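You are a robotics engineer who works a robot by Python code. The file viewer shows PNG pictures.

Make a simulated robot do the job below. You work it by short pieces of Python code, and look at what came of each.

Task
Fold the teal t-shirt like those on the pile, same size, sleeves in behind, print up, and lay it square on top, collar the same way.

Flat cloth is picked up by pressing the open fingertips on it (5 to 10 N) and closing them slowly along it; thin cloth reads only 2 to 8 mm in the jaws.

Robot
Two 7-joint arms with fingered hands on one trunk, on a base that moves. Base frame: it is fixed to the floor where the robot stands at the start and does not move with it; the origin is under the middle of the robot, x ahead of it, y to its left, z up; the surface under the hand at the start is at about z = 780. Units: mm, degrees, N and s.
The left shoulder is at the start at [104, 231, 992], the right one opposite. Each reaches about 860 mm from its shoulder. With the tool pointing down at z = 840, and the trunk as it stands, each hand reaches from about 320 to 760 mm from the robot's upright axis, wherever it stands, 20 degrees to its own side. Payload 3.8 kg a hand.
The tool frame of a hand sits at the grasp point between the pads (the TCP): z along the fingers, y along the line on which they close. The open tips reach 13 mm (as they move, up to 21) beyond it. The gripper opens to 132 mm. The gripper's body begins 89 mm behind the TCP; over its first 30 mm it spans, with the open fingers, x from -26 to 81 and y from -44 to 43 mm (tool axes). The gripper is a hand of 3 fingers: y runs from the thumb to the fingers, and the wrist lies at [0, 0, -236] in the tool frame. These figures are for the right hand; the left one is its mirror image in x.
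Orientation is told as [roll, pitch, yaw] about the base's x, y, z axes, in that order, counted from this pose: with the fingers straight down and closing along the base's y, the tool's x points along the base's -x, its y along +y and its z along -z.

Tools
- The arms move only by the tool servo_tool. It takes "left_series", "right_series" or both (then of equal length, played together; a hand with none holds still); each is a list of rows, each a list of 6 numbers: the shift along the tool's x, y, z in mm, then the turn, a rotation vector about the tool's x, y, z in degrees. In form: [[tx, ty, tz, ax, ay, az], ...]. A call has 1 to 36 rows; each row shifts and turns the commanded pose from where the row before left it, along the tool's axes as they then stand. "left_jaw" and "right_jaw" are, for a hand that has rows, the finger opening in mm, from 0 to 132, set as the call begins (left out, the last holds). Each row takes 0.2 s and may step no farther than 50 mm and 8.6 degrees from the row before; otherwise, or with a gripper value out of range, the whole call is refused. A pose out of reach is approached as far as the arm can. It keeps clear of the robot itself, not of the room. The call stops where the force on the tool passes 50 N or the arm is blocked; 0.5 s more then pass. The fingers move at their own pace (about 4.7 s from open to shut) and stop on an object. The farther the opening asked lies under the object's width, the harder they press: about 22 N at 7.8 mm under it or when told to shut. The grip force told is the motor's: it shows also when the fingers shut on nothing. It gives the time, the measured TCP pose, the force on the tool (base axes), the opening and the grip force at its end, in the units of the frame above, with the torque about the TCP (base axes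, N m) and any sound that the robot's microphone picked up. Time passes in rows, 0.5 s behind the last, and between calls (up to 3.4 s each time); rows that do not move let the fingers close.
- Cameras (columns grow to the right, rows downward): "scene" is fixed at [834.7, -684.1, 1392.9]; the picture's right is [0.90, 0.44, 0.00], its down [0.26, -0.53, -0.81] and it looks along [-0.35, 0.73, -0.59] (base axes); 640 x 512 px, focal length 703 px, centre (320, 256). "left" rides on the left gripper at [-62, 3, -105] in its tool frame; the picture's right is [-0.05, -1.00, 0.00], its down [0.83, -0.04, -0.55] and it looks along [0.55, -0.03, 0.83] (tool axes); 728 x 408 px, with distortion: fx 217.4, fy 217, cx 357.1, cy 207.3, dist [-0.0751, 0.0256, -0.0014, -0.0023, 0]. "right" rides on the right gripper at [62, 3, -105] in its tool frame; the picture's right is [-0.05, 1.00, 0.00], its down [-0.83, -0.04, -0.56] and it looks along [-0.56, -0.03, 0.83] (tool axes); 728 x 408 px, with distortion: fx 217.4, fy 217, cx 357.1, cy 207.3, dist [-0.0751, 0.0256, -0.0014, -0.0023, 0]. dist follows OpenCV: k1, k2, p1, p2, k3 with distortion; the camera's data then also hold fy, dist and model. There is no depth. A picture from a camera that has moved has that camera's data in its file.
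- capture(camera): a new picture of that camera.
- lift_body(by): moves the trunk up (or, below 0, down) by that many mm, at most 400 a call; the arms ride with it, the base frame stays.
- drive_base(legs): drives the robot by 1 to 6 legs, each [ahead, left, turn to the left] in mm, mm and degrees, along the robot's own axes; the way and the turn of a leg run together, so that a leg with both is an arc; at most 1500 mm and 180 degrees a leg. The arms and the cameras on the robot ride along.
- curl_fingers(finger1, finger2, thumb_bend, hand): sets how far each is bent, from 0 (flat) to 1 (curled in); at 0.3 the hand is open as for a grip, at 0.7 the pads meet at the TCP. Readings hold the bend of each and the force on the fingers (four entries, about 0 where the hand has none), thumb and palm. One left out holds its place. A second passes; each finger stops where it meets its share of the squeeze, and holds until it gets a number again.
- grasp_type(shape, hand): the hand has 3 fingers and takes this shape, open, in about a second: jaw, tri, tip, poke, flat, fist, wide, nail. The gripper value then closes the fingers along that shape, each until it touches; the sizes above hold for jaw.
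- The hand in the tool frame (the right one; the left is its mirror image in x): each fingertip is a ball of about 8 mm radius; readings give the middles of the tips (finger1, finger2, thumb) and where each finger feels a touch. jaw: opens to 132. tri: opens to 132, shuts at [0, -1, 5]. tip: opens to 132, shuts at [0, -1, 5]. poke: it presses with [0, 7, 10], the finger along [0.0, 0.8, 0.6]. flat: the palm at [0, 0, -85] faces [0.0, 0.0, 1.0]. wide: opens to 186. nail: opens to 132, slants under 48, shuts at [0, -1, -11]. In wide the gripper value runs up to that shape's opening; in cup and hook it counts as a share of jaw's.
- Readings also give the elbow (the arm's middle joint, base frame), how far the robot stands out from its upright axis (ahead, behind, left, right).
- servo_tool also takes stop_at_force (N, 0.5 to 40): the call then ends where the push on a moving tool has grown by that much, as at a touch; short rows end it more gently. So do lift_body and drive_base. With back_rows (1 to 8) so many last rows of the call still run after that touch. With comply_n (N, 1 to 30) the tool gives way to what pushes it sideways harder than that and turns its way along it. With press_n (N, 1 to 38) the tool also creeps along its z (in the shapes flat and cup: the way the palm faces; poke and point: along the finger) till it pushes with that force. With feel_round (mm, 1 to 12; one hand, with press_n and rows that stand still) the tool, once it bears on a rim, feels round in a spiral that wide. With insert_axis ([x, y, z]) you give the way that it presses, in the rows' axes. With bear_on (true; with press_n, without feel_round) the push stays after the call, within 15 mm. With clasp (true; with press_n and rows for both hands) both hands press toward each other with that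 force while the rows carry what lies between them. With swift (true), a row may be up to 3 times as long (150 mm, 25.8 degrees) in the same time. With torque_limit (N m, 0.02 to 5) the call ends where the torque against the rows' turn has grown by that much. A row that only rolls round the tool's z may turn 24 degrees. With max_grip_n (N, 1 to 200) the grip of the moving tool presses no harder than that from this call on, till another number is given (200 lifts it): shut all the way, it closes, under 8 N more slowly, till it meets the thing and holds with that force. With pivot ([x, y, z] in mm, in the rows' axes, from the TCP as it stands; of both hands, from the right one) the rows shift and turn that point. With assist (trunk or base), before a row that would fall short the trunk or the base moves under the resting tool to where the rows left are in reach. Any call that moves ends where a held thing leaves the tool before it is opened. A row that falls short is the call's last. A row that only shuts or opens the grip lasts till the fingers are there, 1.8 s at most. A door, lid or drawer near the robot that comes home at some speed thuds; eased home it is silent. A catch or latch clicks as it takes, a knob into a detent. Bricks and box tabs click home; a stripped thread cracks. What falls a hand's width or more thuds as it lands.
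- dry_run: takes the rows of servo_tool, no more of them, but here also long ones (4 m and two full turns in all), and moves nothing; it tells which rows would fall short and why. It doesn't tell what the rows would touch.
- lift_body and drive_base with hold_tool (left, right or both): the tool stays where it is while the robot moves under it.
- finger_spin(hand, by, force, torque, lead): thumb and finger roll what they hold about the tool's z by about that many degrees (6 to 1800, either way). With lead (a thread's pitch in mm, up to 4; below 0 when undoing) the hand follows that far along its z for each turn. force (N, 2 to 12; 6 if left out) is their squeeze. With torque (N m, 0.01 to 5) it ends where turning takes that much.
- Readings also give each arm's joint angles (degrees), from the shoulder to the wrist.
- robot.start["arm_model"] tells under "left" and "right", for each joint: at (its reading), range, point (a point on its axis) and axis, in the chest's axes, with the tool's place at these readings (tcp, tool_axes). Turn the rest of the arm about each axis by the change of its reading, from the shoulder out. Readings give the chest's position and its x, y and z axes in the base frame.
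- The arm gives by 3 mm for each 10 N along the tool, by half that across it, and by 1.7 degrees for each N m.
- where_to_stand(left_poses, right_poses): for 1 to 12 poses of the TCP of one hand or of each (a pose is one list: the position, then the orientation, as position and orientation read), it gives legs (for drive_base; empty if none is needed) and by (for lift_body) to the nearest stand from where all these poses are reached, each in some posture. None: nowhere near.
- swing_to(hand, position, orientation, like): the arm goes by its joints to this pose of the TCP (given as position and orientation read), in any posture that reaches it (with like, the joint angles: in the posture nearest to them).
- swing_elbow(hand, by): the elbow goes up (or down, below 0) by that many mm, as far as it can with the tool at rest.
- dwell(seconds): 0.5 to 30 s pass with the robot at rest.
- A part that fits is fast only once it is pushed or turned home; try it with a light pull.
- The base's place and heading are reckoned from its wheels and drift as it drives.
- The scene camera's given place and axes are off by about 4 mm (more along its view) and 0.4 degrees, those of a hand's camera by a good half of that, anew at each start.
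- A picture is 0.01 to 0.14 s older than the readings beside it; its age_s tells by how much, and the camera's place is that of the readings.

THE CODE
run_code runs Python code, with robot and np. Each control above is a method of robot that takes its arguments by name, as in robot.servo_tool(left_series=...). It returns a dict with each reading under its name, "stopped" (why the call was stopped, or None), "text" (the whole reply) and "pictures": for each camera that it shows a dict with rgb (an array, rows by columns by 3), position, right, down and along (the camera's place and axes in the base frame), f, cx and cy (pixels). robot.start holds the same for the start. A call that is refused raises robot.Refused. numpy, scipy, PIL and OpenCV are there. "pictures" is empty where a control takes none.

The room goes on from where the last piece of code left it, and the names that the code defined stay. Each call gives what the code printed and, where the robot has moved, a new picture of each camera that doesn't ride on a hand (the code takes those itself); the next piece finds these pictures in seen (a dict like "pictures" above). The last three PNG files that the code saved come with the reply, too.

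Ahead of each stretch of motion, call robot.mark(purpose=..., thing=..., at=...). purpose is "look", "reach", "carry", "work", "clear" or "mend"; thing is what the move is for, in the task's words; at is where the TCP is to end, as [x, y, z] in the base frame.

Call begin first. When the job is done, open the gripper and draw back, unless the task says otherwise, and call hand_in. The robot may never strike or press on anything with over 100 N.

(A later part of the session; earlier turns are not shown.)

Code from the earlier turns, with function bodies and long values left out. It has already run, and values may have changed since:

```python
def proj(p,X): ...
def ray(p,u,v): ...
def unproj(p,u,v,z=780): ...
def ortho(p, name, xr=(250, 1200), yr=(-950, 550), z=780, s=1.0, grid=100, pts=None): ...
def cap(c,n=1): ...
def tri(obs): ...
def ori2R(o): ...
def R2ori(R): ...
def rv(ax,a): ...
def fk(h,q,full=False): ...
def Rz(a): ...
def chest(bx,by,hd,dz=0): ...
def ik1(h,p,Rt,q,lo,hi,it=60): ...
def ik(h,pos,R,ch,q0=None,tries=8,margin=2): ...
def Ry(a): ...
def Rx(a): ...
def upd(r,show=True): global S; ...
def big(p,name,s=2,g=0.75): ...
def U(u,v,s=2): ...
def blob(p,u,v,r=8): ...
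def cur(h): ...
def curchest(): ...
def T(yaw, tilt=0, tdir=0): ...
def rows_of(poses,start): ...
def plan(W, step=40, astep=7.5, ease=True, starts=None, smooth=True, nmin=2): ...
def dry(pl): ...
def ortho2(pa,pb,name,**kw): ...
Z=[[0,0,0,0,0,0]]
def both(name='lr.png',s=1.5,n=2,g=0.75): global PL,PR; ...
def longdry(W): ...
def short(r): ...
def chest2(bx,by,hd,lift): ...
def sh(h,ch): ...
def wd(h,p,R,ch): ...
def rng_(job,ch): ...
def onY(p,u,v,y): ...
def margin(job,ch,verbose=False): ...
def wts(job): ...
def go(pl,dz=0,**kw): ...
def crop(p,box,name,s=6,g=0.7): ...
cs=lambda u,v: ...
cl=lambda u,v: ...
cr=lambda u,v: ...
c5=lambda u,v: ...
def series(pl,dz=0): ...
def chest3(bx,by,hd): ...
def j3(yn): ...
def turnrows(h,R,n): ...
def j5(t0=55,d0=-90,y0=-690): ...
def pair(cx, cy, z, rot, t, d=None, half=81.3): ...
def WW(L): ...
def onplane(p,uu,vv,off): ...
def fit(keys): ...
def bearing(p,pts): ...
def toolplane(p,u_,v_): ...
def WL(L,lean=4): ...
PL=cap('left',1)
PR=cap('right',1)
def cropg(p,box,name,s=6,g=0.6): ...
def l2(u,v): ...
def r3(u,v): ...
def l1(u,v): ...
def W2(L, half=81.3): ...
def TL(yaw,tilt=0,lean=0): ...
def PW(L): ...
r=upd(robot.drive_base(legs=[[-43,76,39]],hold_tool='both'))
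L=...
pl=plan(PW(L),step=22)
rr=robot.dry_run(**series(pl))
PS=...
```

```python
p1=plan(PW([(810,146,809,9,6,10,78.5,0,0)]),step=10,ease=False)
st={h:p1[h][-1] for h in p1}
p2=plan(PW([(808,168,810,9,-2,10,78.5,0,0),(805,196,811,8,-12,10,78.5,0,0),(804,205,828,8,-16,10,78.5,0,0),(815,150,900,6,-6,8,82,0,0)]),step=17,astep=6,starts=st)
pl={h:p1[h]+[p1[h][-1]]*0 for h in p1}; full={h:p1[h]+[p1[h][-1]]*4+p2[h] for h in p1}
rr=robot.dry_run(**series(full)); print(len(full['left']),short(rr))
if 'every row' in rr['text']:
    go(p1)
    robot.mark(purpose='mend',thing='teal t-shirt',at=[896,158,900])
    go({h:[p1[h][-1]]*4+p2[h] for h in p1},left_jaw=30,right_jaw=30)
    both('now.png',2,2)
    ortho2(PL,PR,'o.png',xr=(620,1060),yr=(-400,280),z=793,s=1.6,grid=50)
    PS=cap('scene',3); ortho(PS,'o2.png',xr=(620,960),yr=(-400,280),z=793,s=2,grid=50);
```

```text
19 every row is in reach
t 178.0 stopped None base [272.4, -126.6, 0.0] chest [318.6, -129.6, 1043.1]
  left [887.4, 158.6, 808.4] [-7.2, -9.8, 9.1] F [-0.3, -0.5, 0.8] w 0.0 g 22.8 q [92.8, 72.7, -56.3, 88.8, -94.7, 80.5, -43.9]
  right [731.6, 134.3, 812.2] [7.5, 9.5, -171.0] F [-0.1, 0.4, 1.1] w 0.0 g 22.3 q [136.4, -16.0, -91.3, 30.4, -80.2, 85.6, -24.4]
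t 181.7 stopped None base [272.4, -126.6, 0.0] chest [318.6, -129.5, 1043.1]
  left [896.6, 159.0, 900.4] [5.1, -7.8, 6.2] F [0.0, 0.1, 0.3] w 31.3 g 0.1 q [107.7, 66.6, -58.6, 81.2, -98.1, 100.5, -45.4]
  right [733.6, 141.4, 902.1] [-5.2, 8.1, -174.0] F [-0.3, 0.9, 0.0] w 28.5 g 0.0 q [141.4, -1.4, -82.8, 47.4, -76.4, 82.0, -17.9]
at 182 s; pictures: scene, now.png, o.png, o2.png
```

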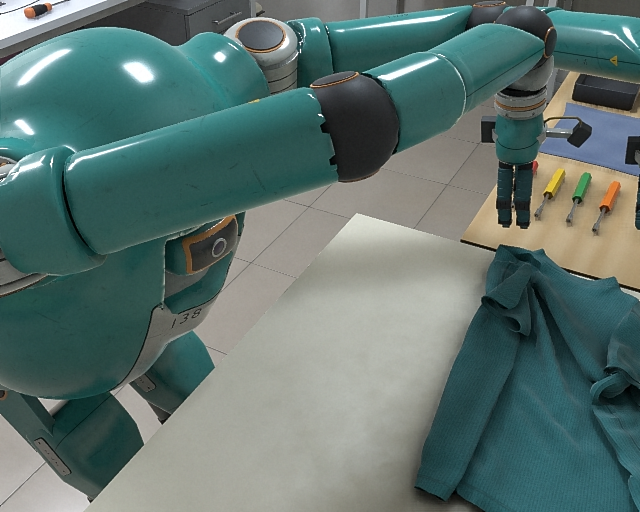

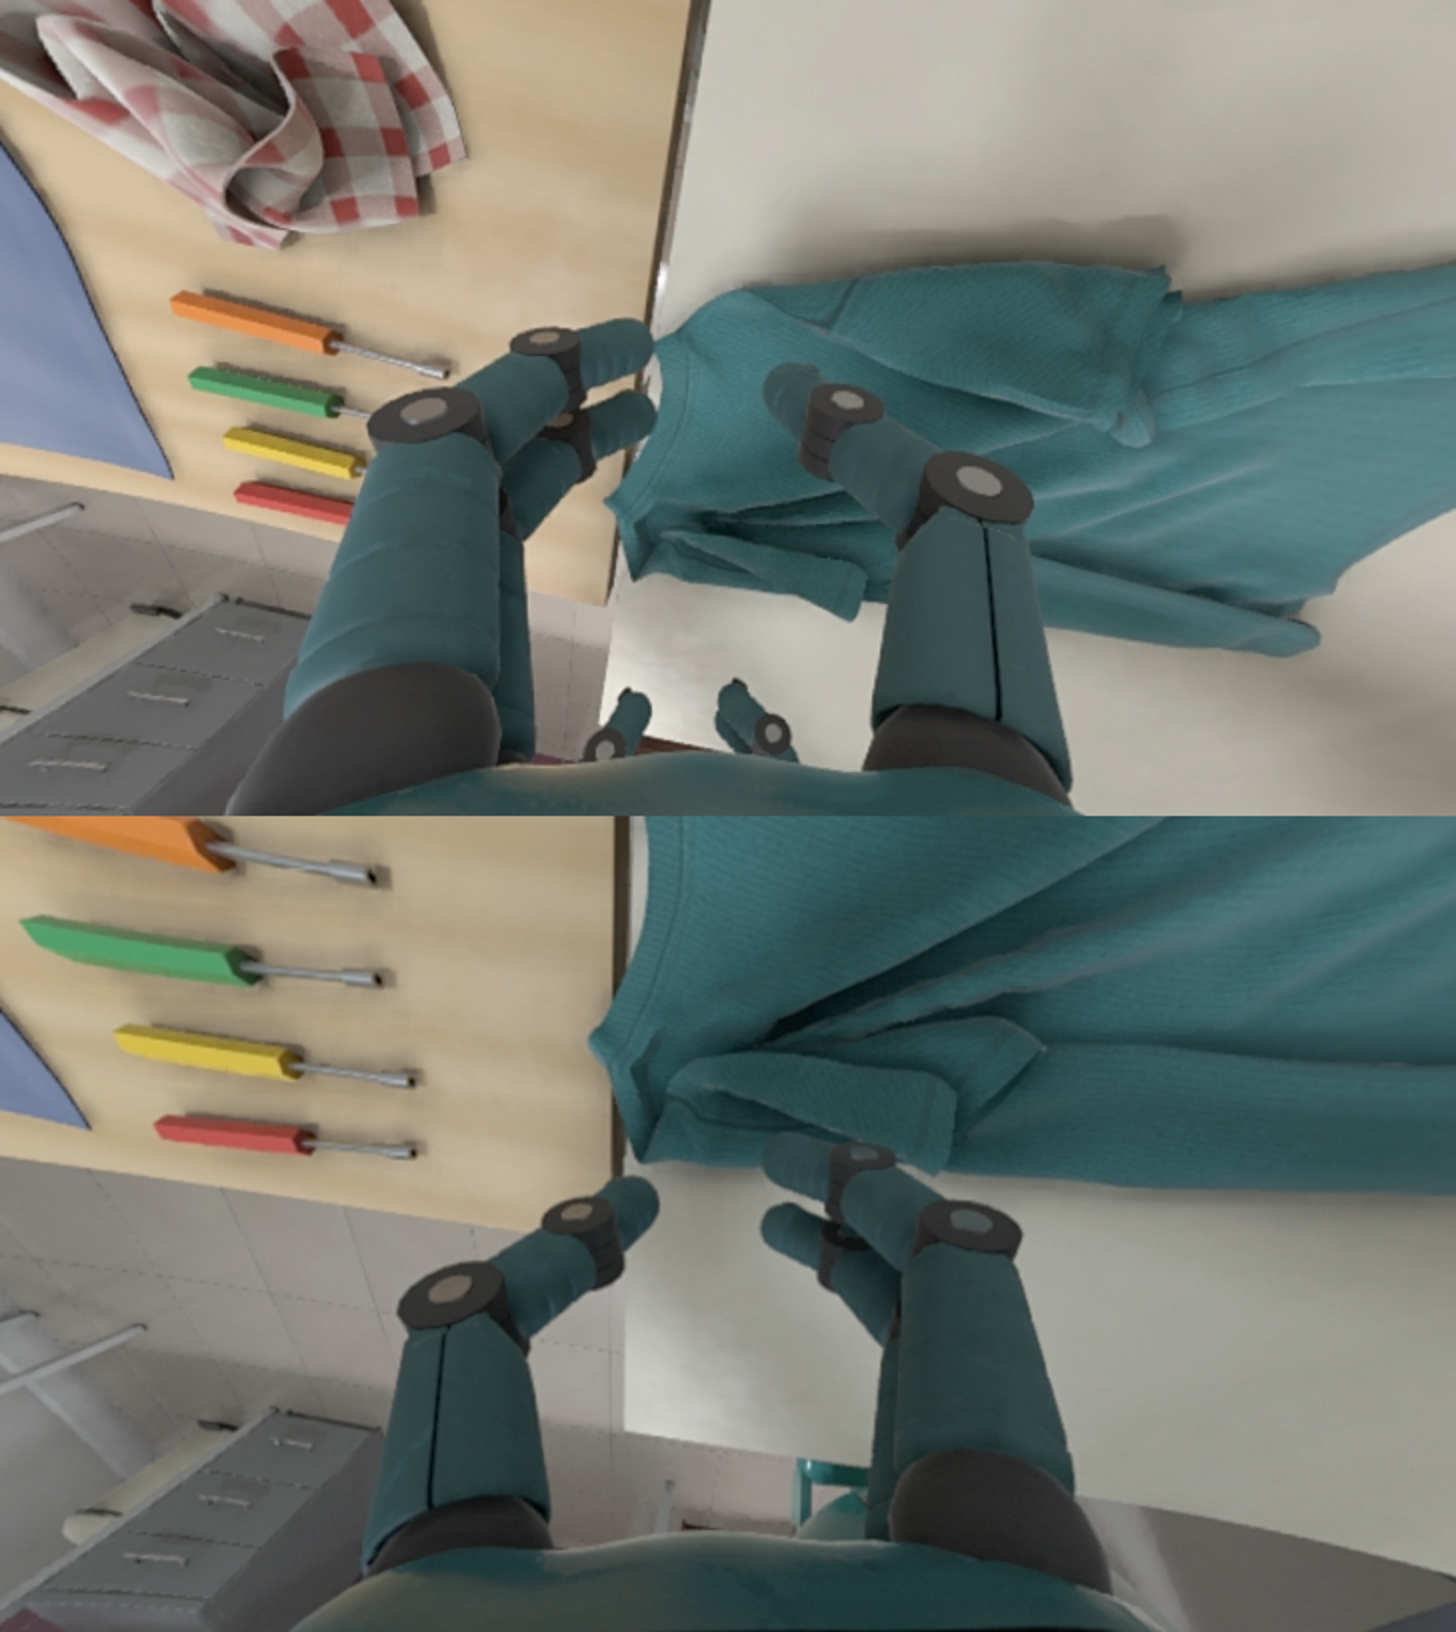

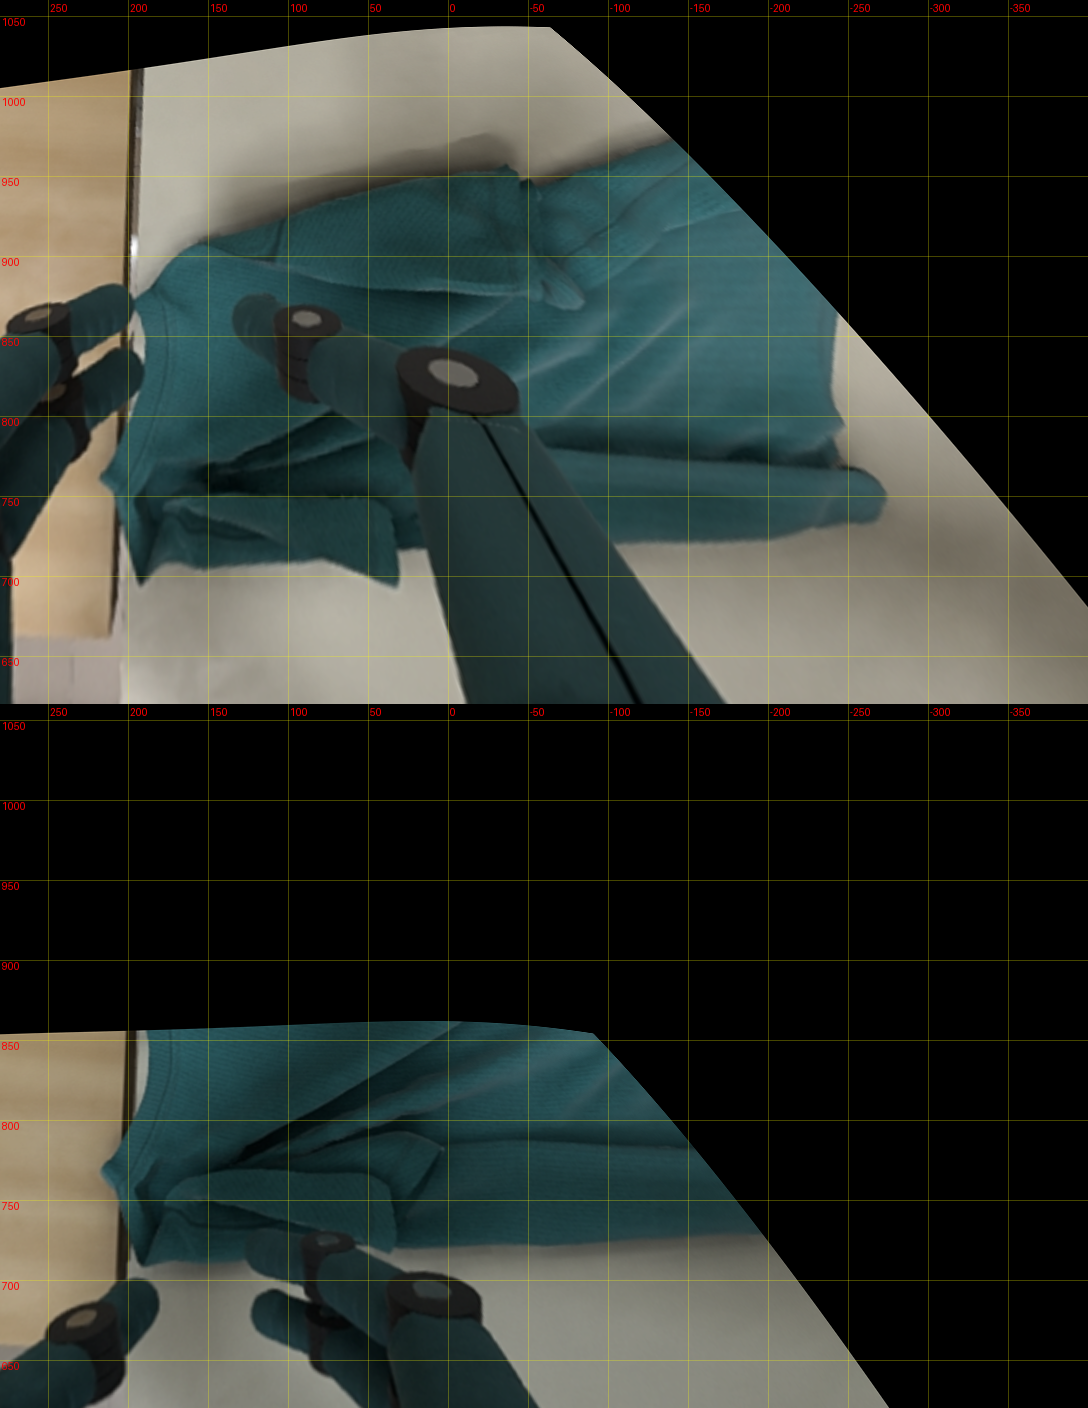

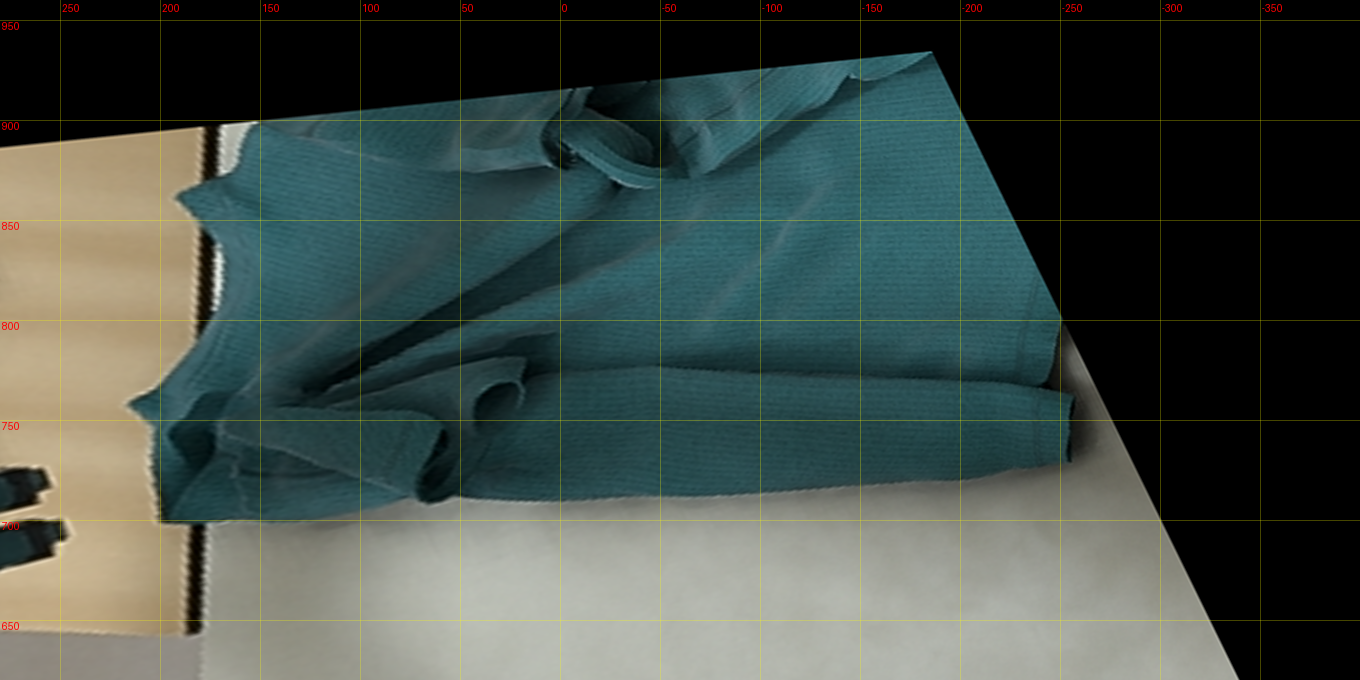

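```python
def TX(yaw,tilt=0): return T(yaw,tilt,0)   # fingers tilted toward +x
W={'left':[([895,110,905],TX(30,6)),([888,40,900],TX(62,4)),([882,-20,885],TX(90,2))],
   'right':[([750,0,915],TX(155,8)),([835,-170,910],TX(122,8)),([945,-262,880],TX(92,8))]}
pl=plan(W,step=38,astep=7.5); rr=robot.dry_run(**series(pl)); print(len(pl['left']),short(rr))
if 'every row' in rr['text']:
    robot.mark(purpose='mend',thing='teal t-shirt far side',at=[975,-275,800])
    go(pl,left_jaw=36,right_jaw=30)
    both('now.png',2,3)
    ortho2(PL,PR,'o.png',xr=(680,1060),yr=(-430,230),z=793,s=1.8,grid=50)
```

```text
16 every row is in reach
t 185.3 stopped None base [272.4, -126.6, 0.0] chest [318.6, -129.8, 1044.1]
  left [881.7, -20.8, 885.1] [-2.0, 0.1, 89.9] F [-0.2, 0.0, 0.2] w 36.9 g 0.0 q [111.2, 45.6, -57.4, 75.1, -96.6, 103.1, 52.9]
  right [945.6, -260.7, 880.6] [-7.8, 0.6, 92.3] F [-0.3, 0.7, -0.2] w 28.5 g 0.1 q [130.0, 46.4, -95.8, 62.1, -75.0, 79.0, 39.4]
at 185 s; pictures: scene, now.png, o.png
```

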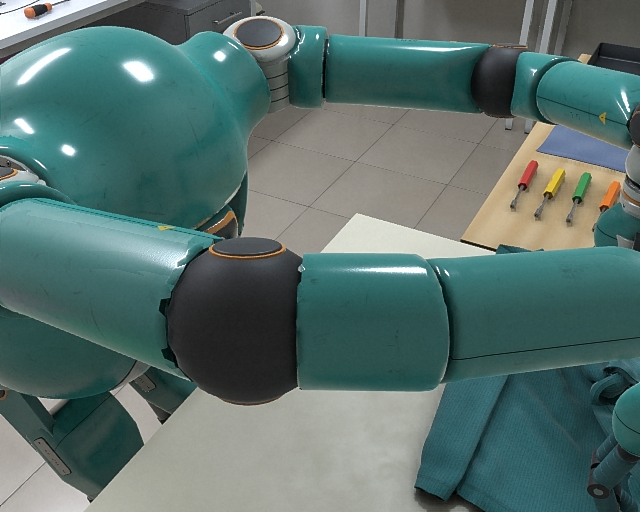

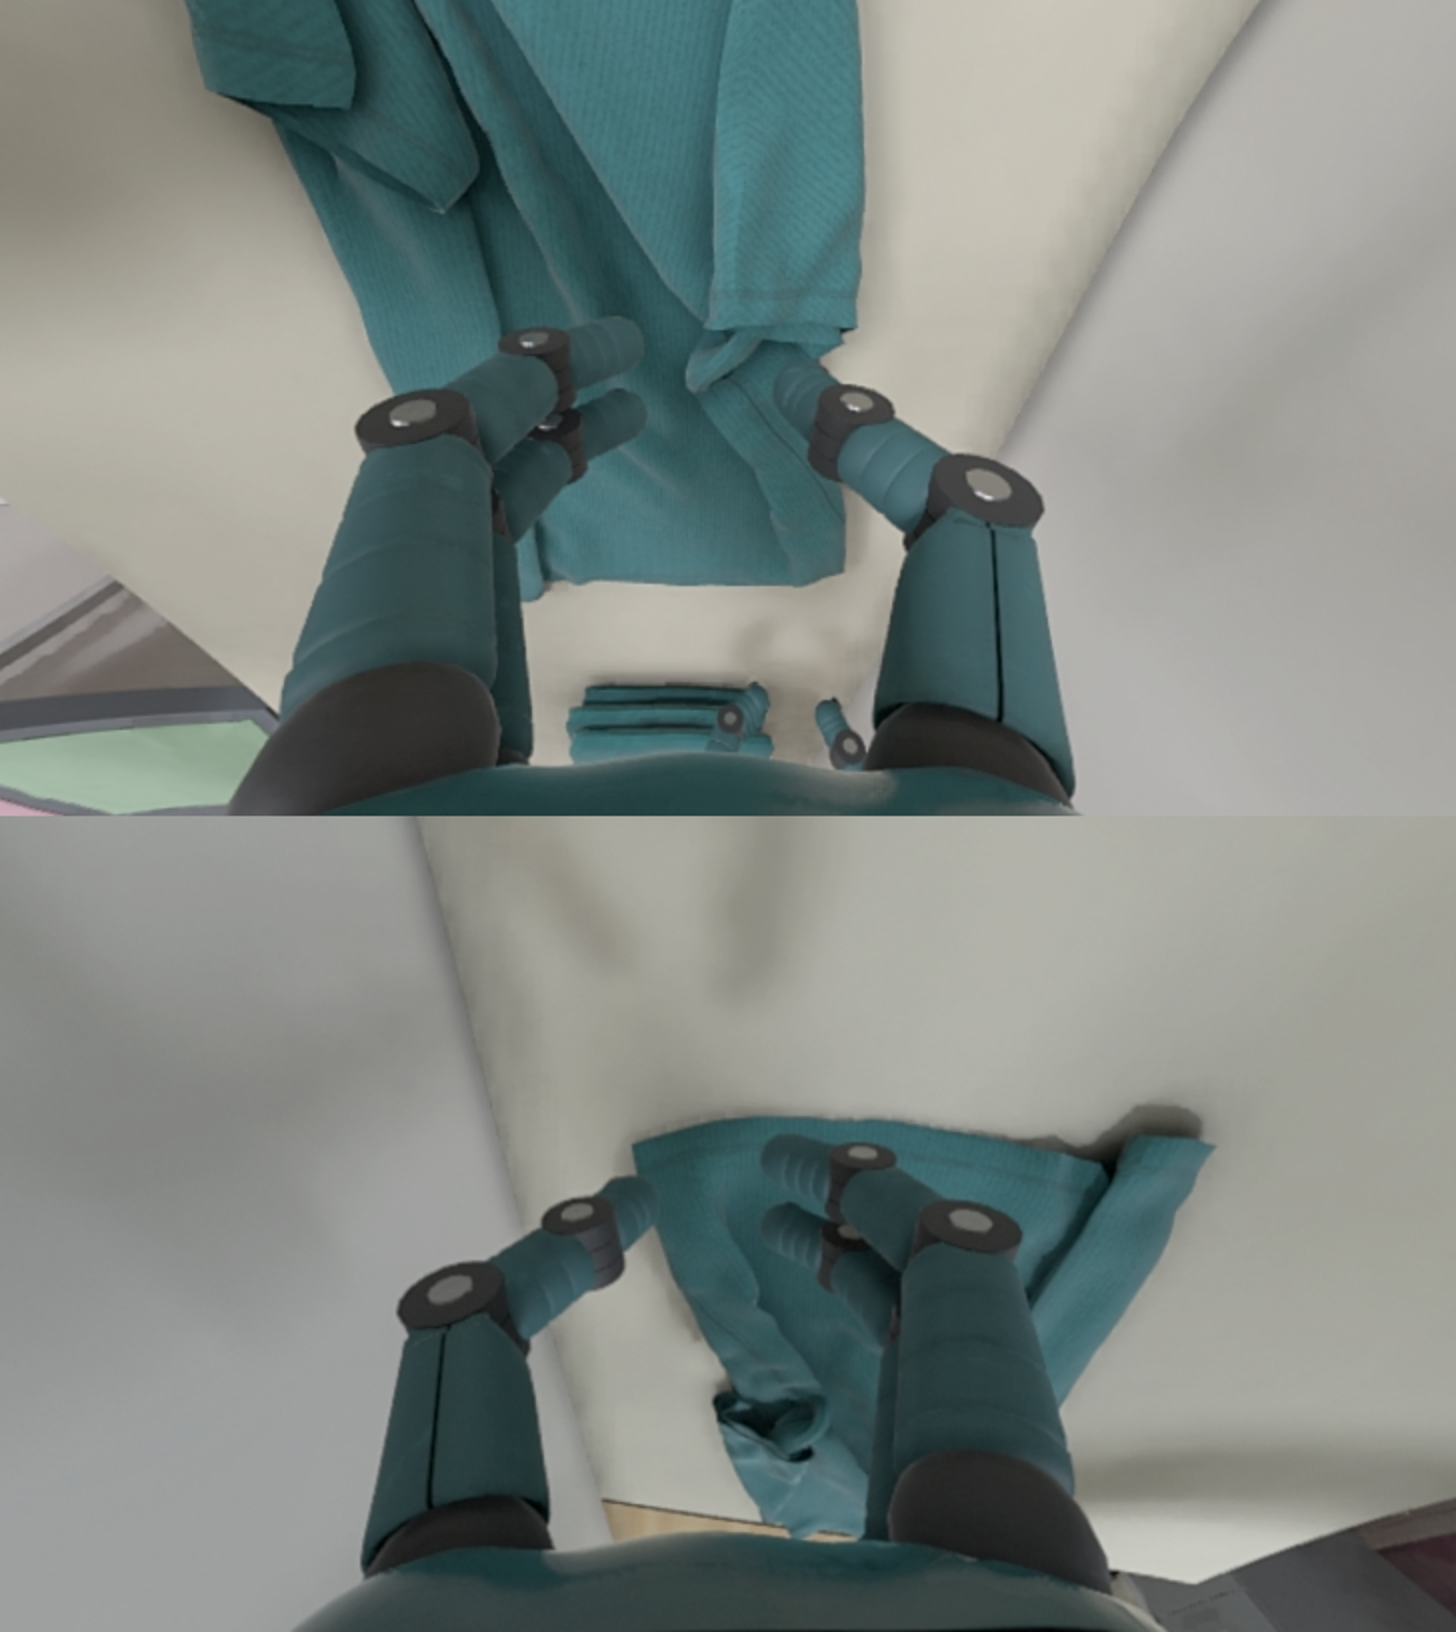

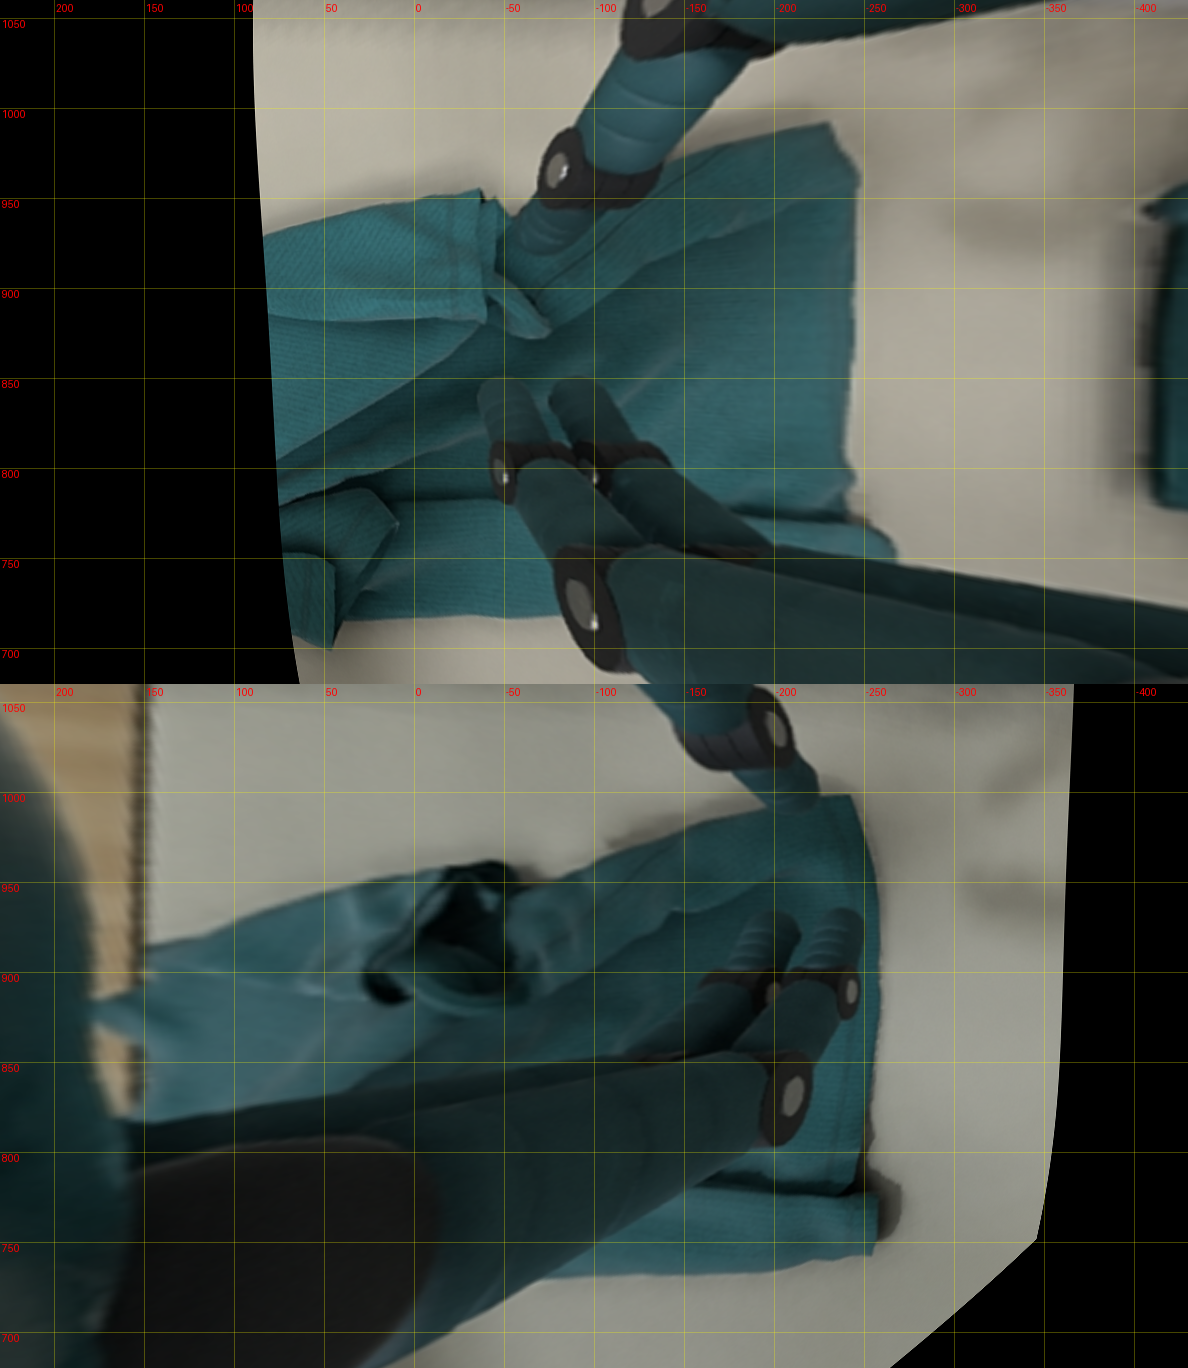

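```python
PLm,PRm=cap('left',5),cap('right',5)
cropg(PRm,(295,135,625,345),'c1.png',4,0.6)
cropg(PRm,(335,260,445,365),'c2.png',9,0.55)
cropg(PLm,(325,110,445,305),'c3.png',6,0.7)
print(PLm['position'],PRm['position'])
```

```text
[874.6  41.6 990. ] [ 930.5 -322.5  984.6]
at 185 s; pictures: c1.png, c2.png, c3.png
```

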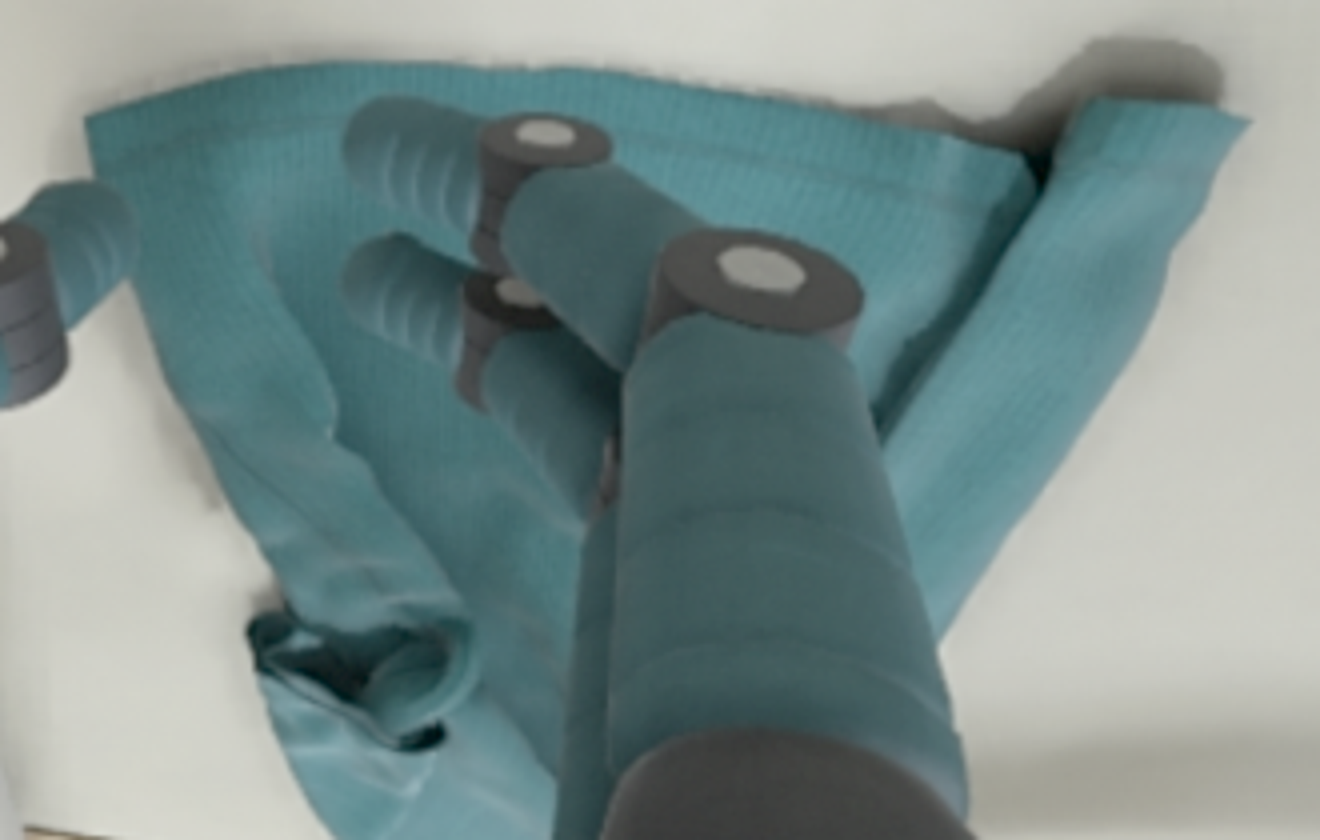

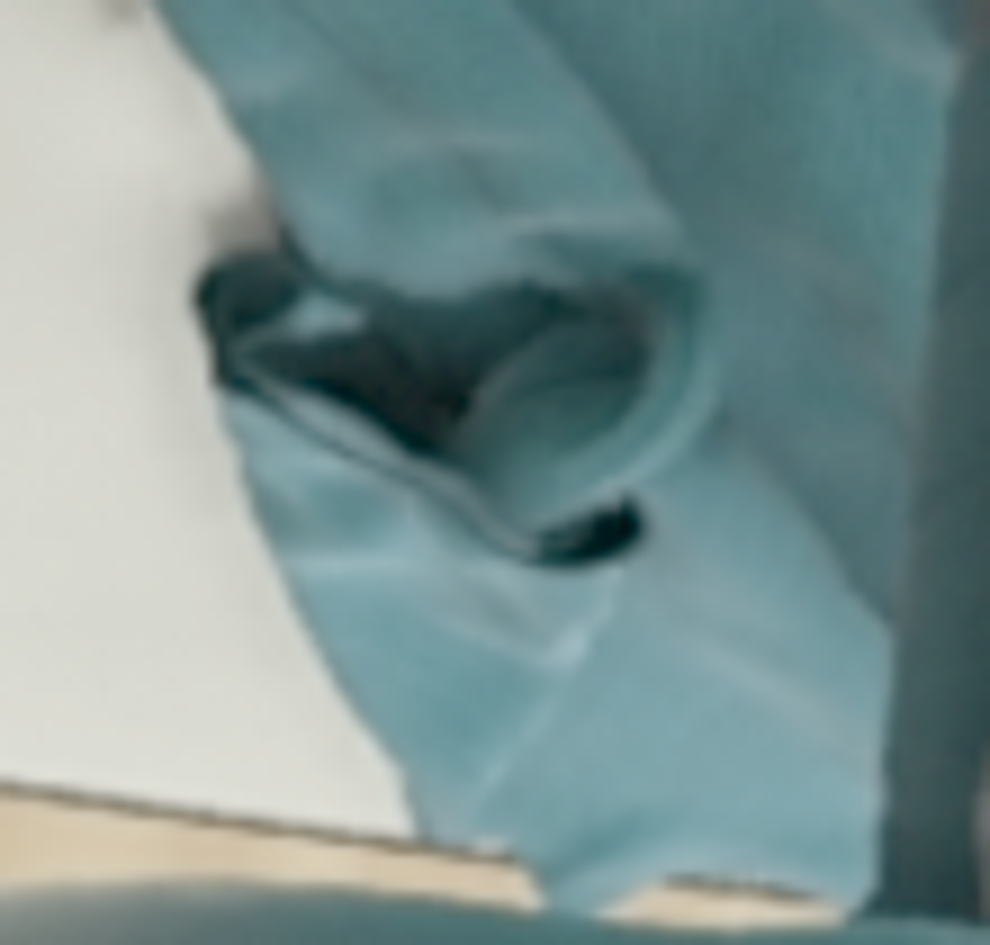

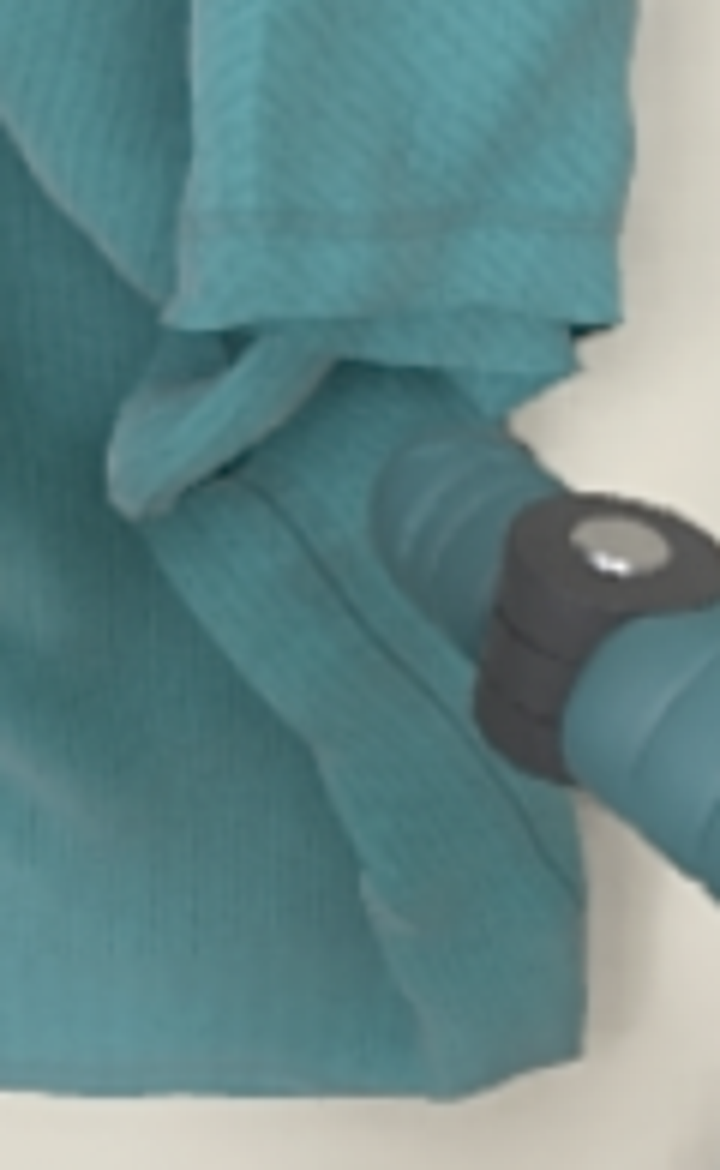

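```python
PR2=dict(PRm); PR2['position']=PRm['position']-np.array([6,-8,4.])
l3=lambda u,v:(325+(u+.5)/6-.5,110+(v+.5)/6-.5)
r2=lambda u,v:(335+(u+.5)/9-.5,260+(v+.5)/9-.5)
r1=lambda u,v:(295+(u+.5)/4-.5,135+(v+.5)/4-.5)
for n,a,b in [('cuff inner',(165,328),r2(640,515)),('cuff top',(300,326),r2(540,560)),('cuff outer',(622,322),r2(222,370)),('loop',(125,515),r2(700,330)),('hem corner',(583,1055),r1(87,119)),('seam at edge',(583,900),r1(195,420)),('seam start',(240,478),r1(380,610))]:
    print(n,tri([(PLm,*l3(*a)),(PR2,*b)]))
print('near flap tips',tri([(PLm,*U(530,598)),(PR2,*r1(1170,105))]))
for z in (790,795,800): print(unproj(PRm,*r1(87,119),z))
```

```text
cuff inner (array([882.1, -30.5, 815.7]), [1.8, 1.8])
cuff top (array([898.6, -26.9, 822.6]), [0.0, 0.0])
cuff outer (array([950.9, -32.9, 801. ]), [1.5, 1.5])
loop (array([877.3, -66.4, 807.4]), [2.1, 2.1])
hem corner (array([ 993.2, -233.2,  789.5]), [1.4, 1.4])
seam at edge (array([ 968. , -154.9,  808.6]), [2.9, 2.9])
seam start (array([901.8, -65.6, 795.3]), [7.0, 7.0])
near flap tips (array([ 760.7, -252. ,  799.1]), [1.5, 1.5])
[ 998.89439048 -240.11911004  790.        ]
[ 997.13708343 -242.23578244  795.        ]
[ 995.37977637 -244.35245485  800.        ]
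at 185 s; pictures: none, as the robot has not moved
```

```python
for t in (3,5,7):
    pl=plan({'left':[([889,-13,850],TX(90,0)),([891,-12,818],TX(90,0))],'right':[([975,-232,845],TX(94,t+1)),([983,-226,810],TX(95,t))]},step=20,ease=False)
    full={'left':pl['left']+[pl['left'][-1]],'right':pl['right']+[(np.array([983,-226,795.]),TX(95,t))]}
    rr=robot.dry_run(**series(full)); print(t,len(pl['left']),short(rr))
    if 'every row' in rr['text']: break
if 'every row' in rr['text']:
    go(pl)
    upd(robot.servo_tool(right_series=Z*5,press_n=7))
    both('now.png',2,2)
```

```text
3 5 every row is in reach
t 186.8 stopped None base [272.5, -126.6, 0.0] chest [318.6, -129.9, 1044.2]
  left [891.1, -11.8, 817.4] [-0.1, 0.1, 90.0] F [0.1, -0.3, -0.2] w 36.9 g 0.0 q [105.8, 44.0, -59.6, 71.5, -99.0, 97.6, 49.3]
  right [983.6, -225.7, 810.4] [-3.1, 0.0, 95.1] F [-0.3, 0.5, -0.1] w 28.5 g 0.0 q [121.9, 22.3, -93.9, 19.3, -72.5, 83.4, 17.1]
t 188.3 stopped None base [272.4, -126.6, 0.0] chest [317.9, -129.5, 1044.0]
  left [890.7, -11.9, 817.9] [-0.2, 0.1, 90.0] F [-0.1, -0.3, 0.0] w 36.9 g 0.1 q [105.8, 44.0, -59.6, 71.6, -99.0, 97.6, 49.3]
  right [983.8, -225.7, 801.0] [-3.1, 0.0, 95.1] F [-1.3, 0.0, 6.7] w 29.4 g 0.1 q [120.9, 20.6, -93.8, 16.3, -72.5, 83.0, 15.7]
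at 188 s; pictures: scene, now.png
```

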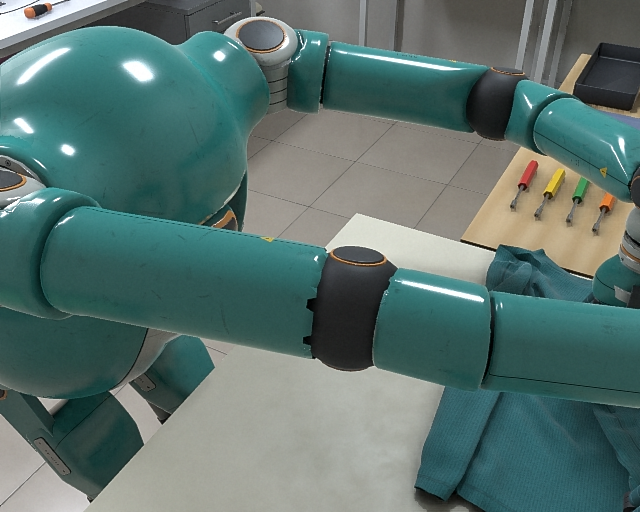

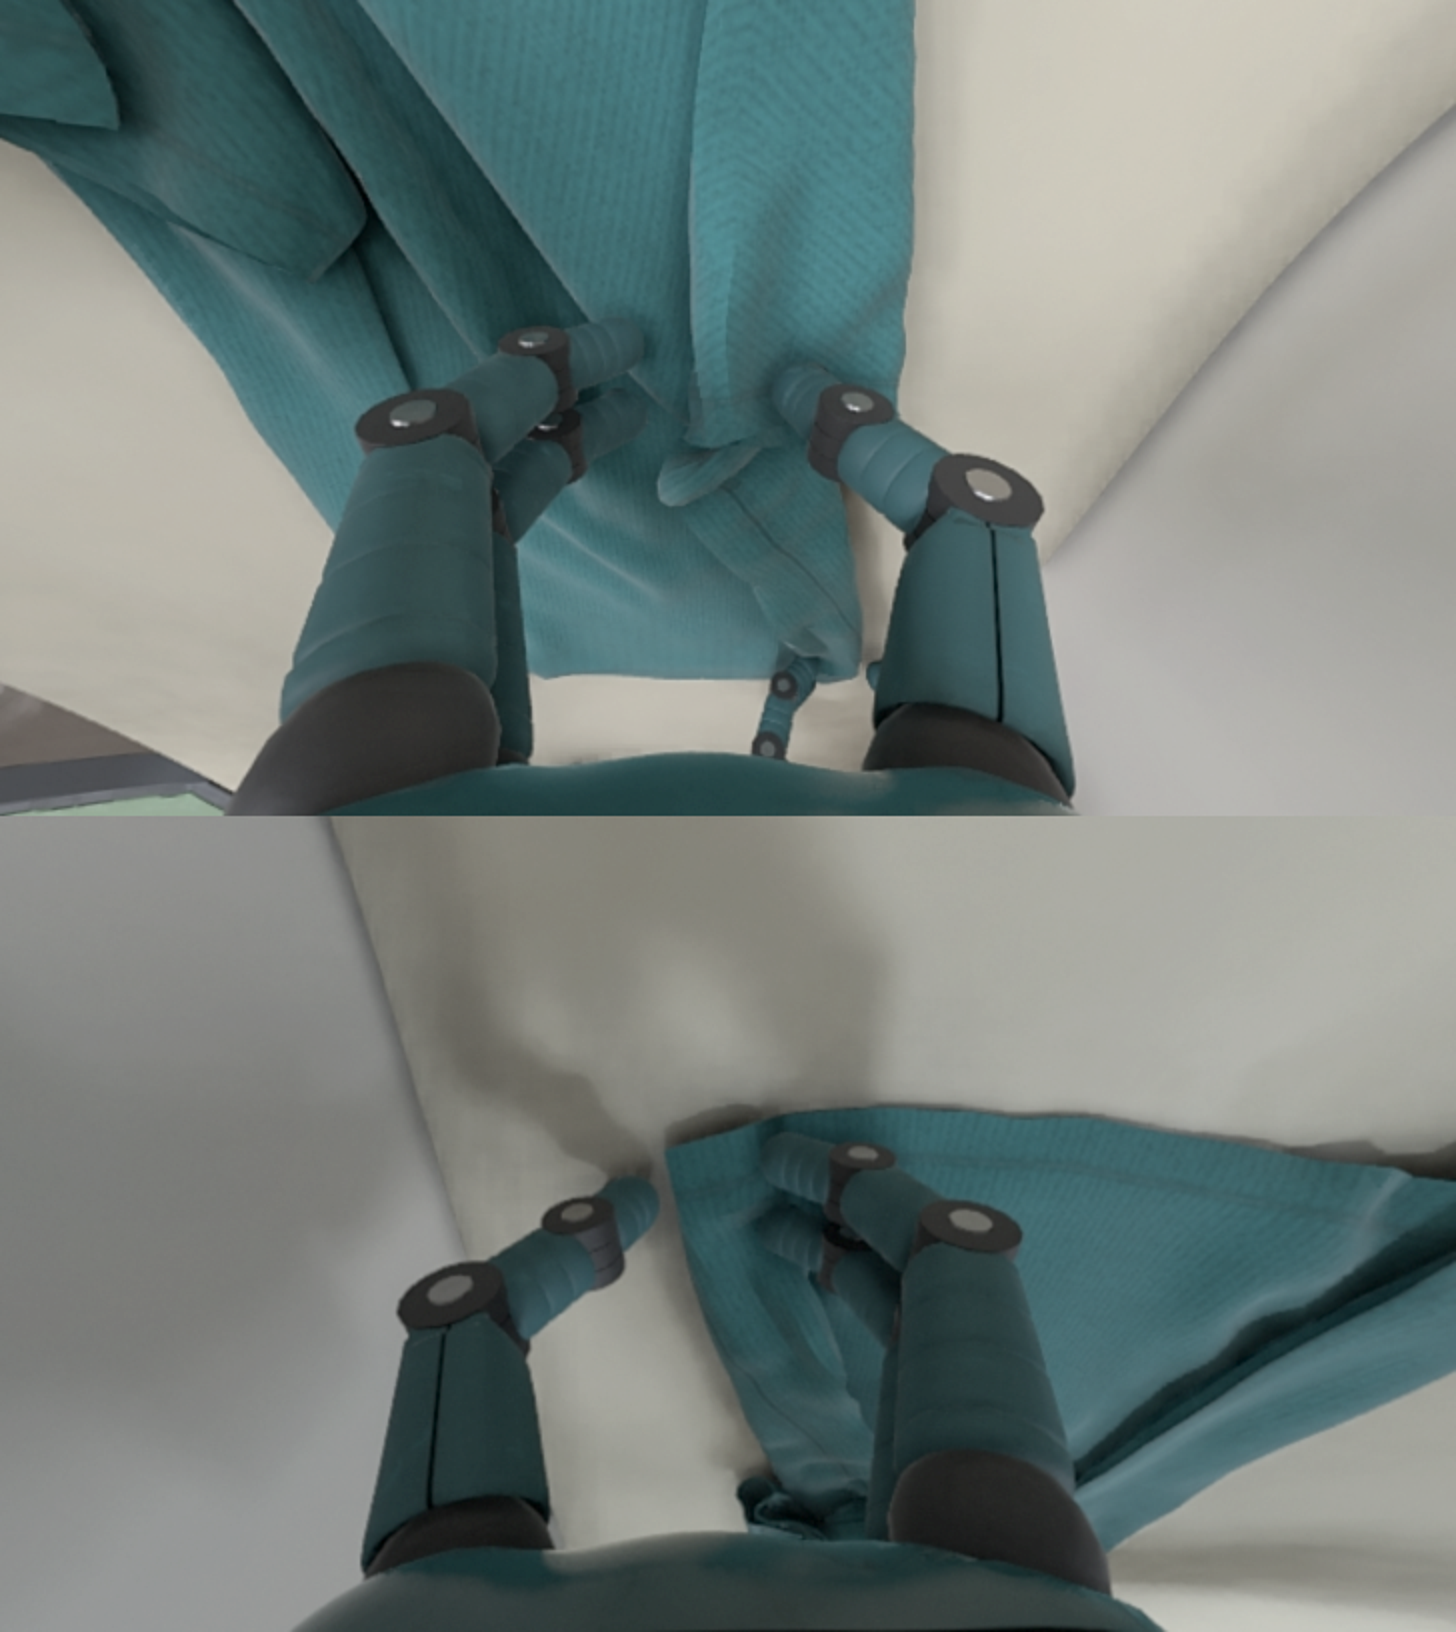

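```python
upd(robot.servo_tool(left_series=[[0,-1.6,0,0,0,0]]*5+Z*4,right_series=[[0,2.6,0,0,0,0]]*5+Z*4,left_jaw=0,right_jaw=0))
both('a.png',1.5,1)
W={'left':[([900,-8,845],TX(90,0)),([905,25,905],TX(90,2)),([912,75,965],TX(90,5))],
   'right':[([970,-230,815],TX(95,4)),([962,-250,845],TX(94,7)),([948,-272,868],TX(93,10))]}
pl=plan(W,step=20); rr=robot.dry_run(**series(pl,{'right':-4})); print(len(pl['left']),short(rr))
if 'every row' in rr['text']:
    go(pl,dz={'right':-4})
    both('now.png',2,2)
    ortho2(PL,PR,'o.png',xr=(680,1060),yr=(-430,230),z=793,s=1.8,grid=50)
```

```text
t 190.6 stopped None base [272.5, -126.6, 0.0] chest [318.0, -129.6, 1044.0]
  left [898.0, -11.7, 817.8] [-0.2, 0.1, 89.9] F [0.1, 0.3, -0.2] w 0.0 g 22.1 q [106.4, 43.1, -59.9, 69.0, -99.3, 97.4, 47.7]
  right [971.5, -227.0, 800.2] [-3.3, 0.0, 95.1] F [-0.8, 0.6, 5.8] w 0.0 g 22.0 q [121.6, 29.6, -94.6, 35.4, -73.4, 79.6, 25.4]
11 every row is in reach
t 194.1 stopped None base [272.4, -126.6, 0.0] chest [318.1, -129.6, 1044.7]
  left [913.2, 75.0, 965.2] [-4.7, -0.1, 90.1] F [0.5, -0.7, -0.5] w 0.0 g 22.0 q [119.9, 55.8, -62.2, 67.1, -90.9, 104.3, 39.0]
  right [948.5, -272.3, 869.3] [-9.9, 0.6, 92.7] F [-0.2, 1.4, -0.1] w 0.0 g 21.7 q [128.5, 48.8, -95.6, 65.7, -77.7, 76.0, 40.3]
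at 194 s; pictures: scene, a.png, now.png, o.png
```

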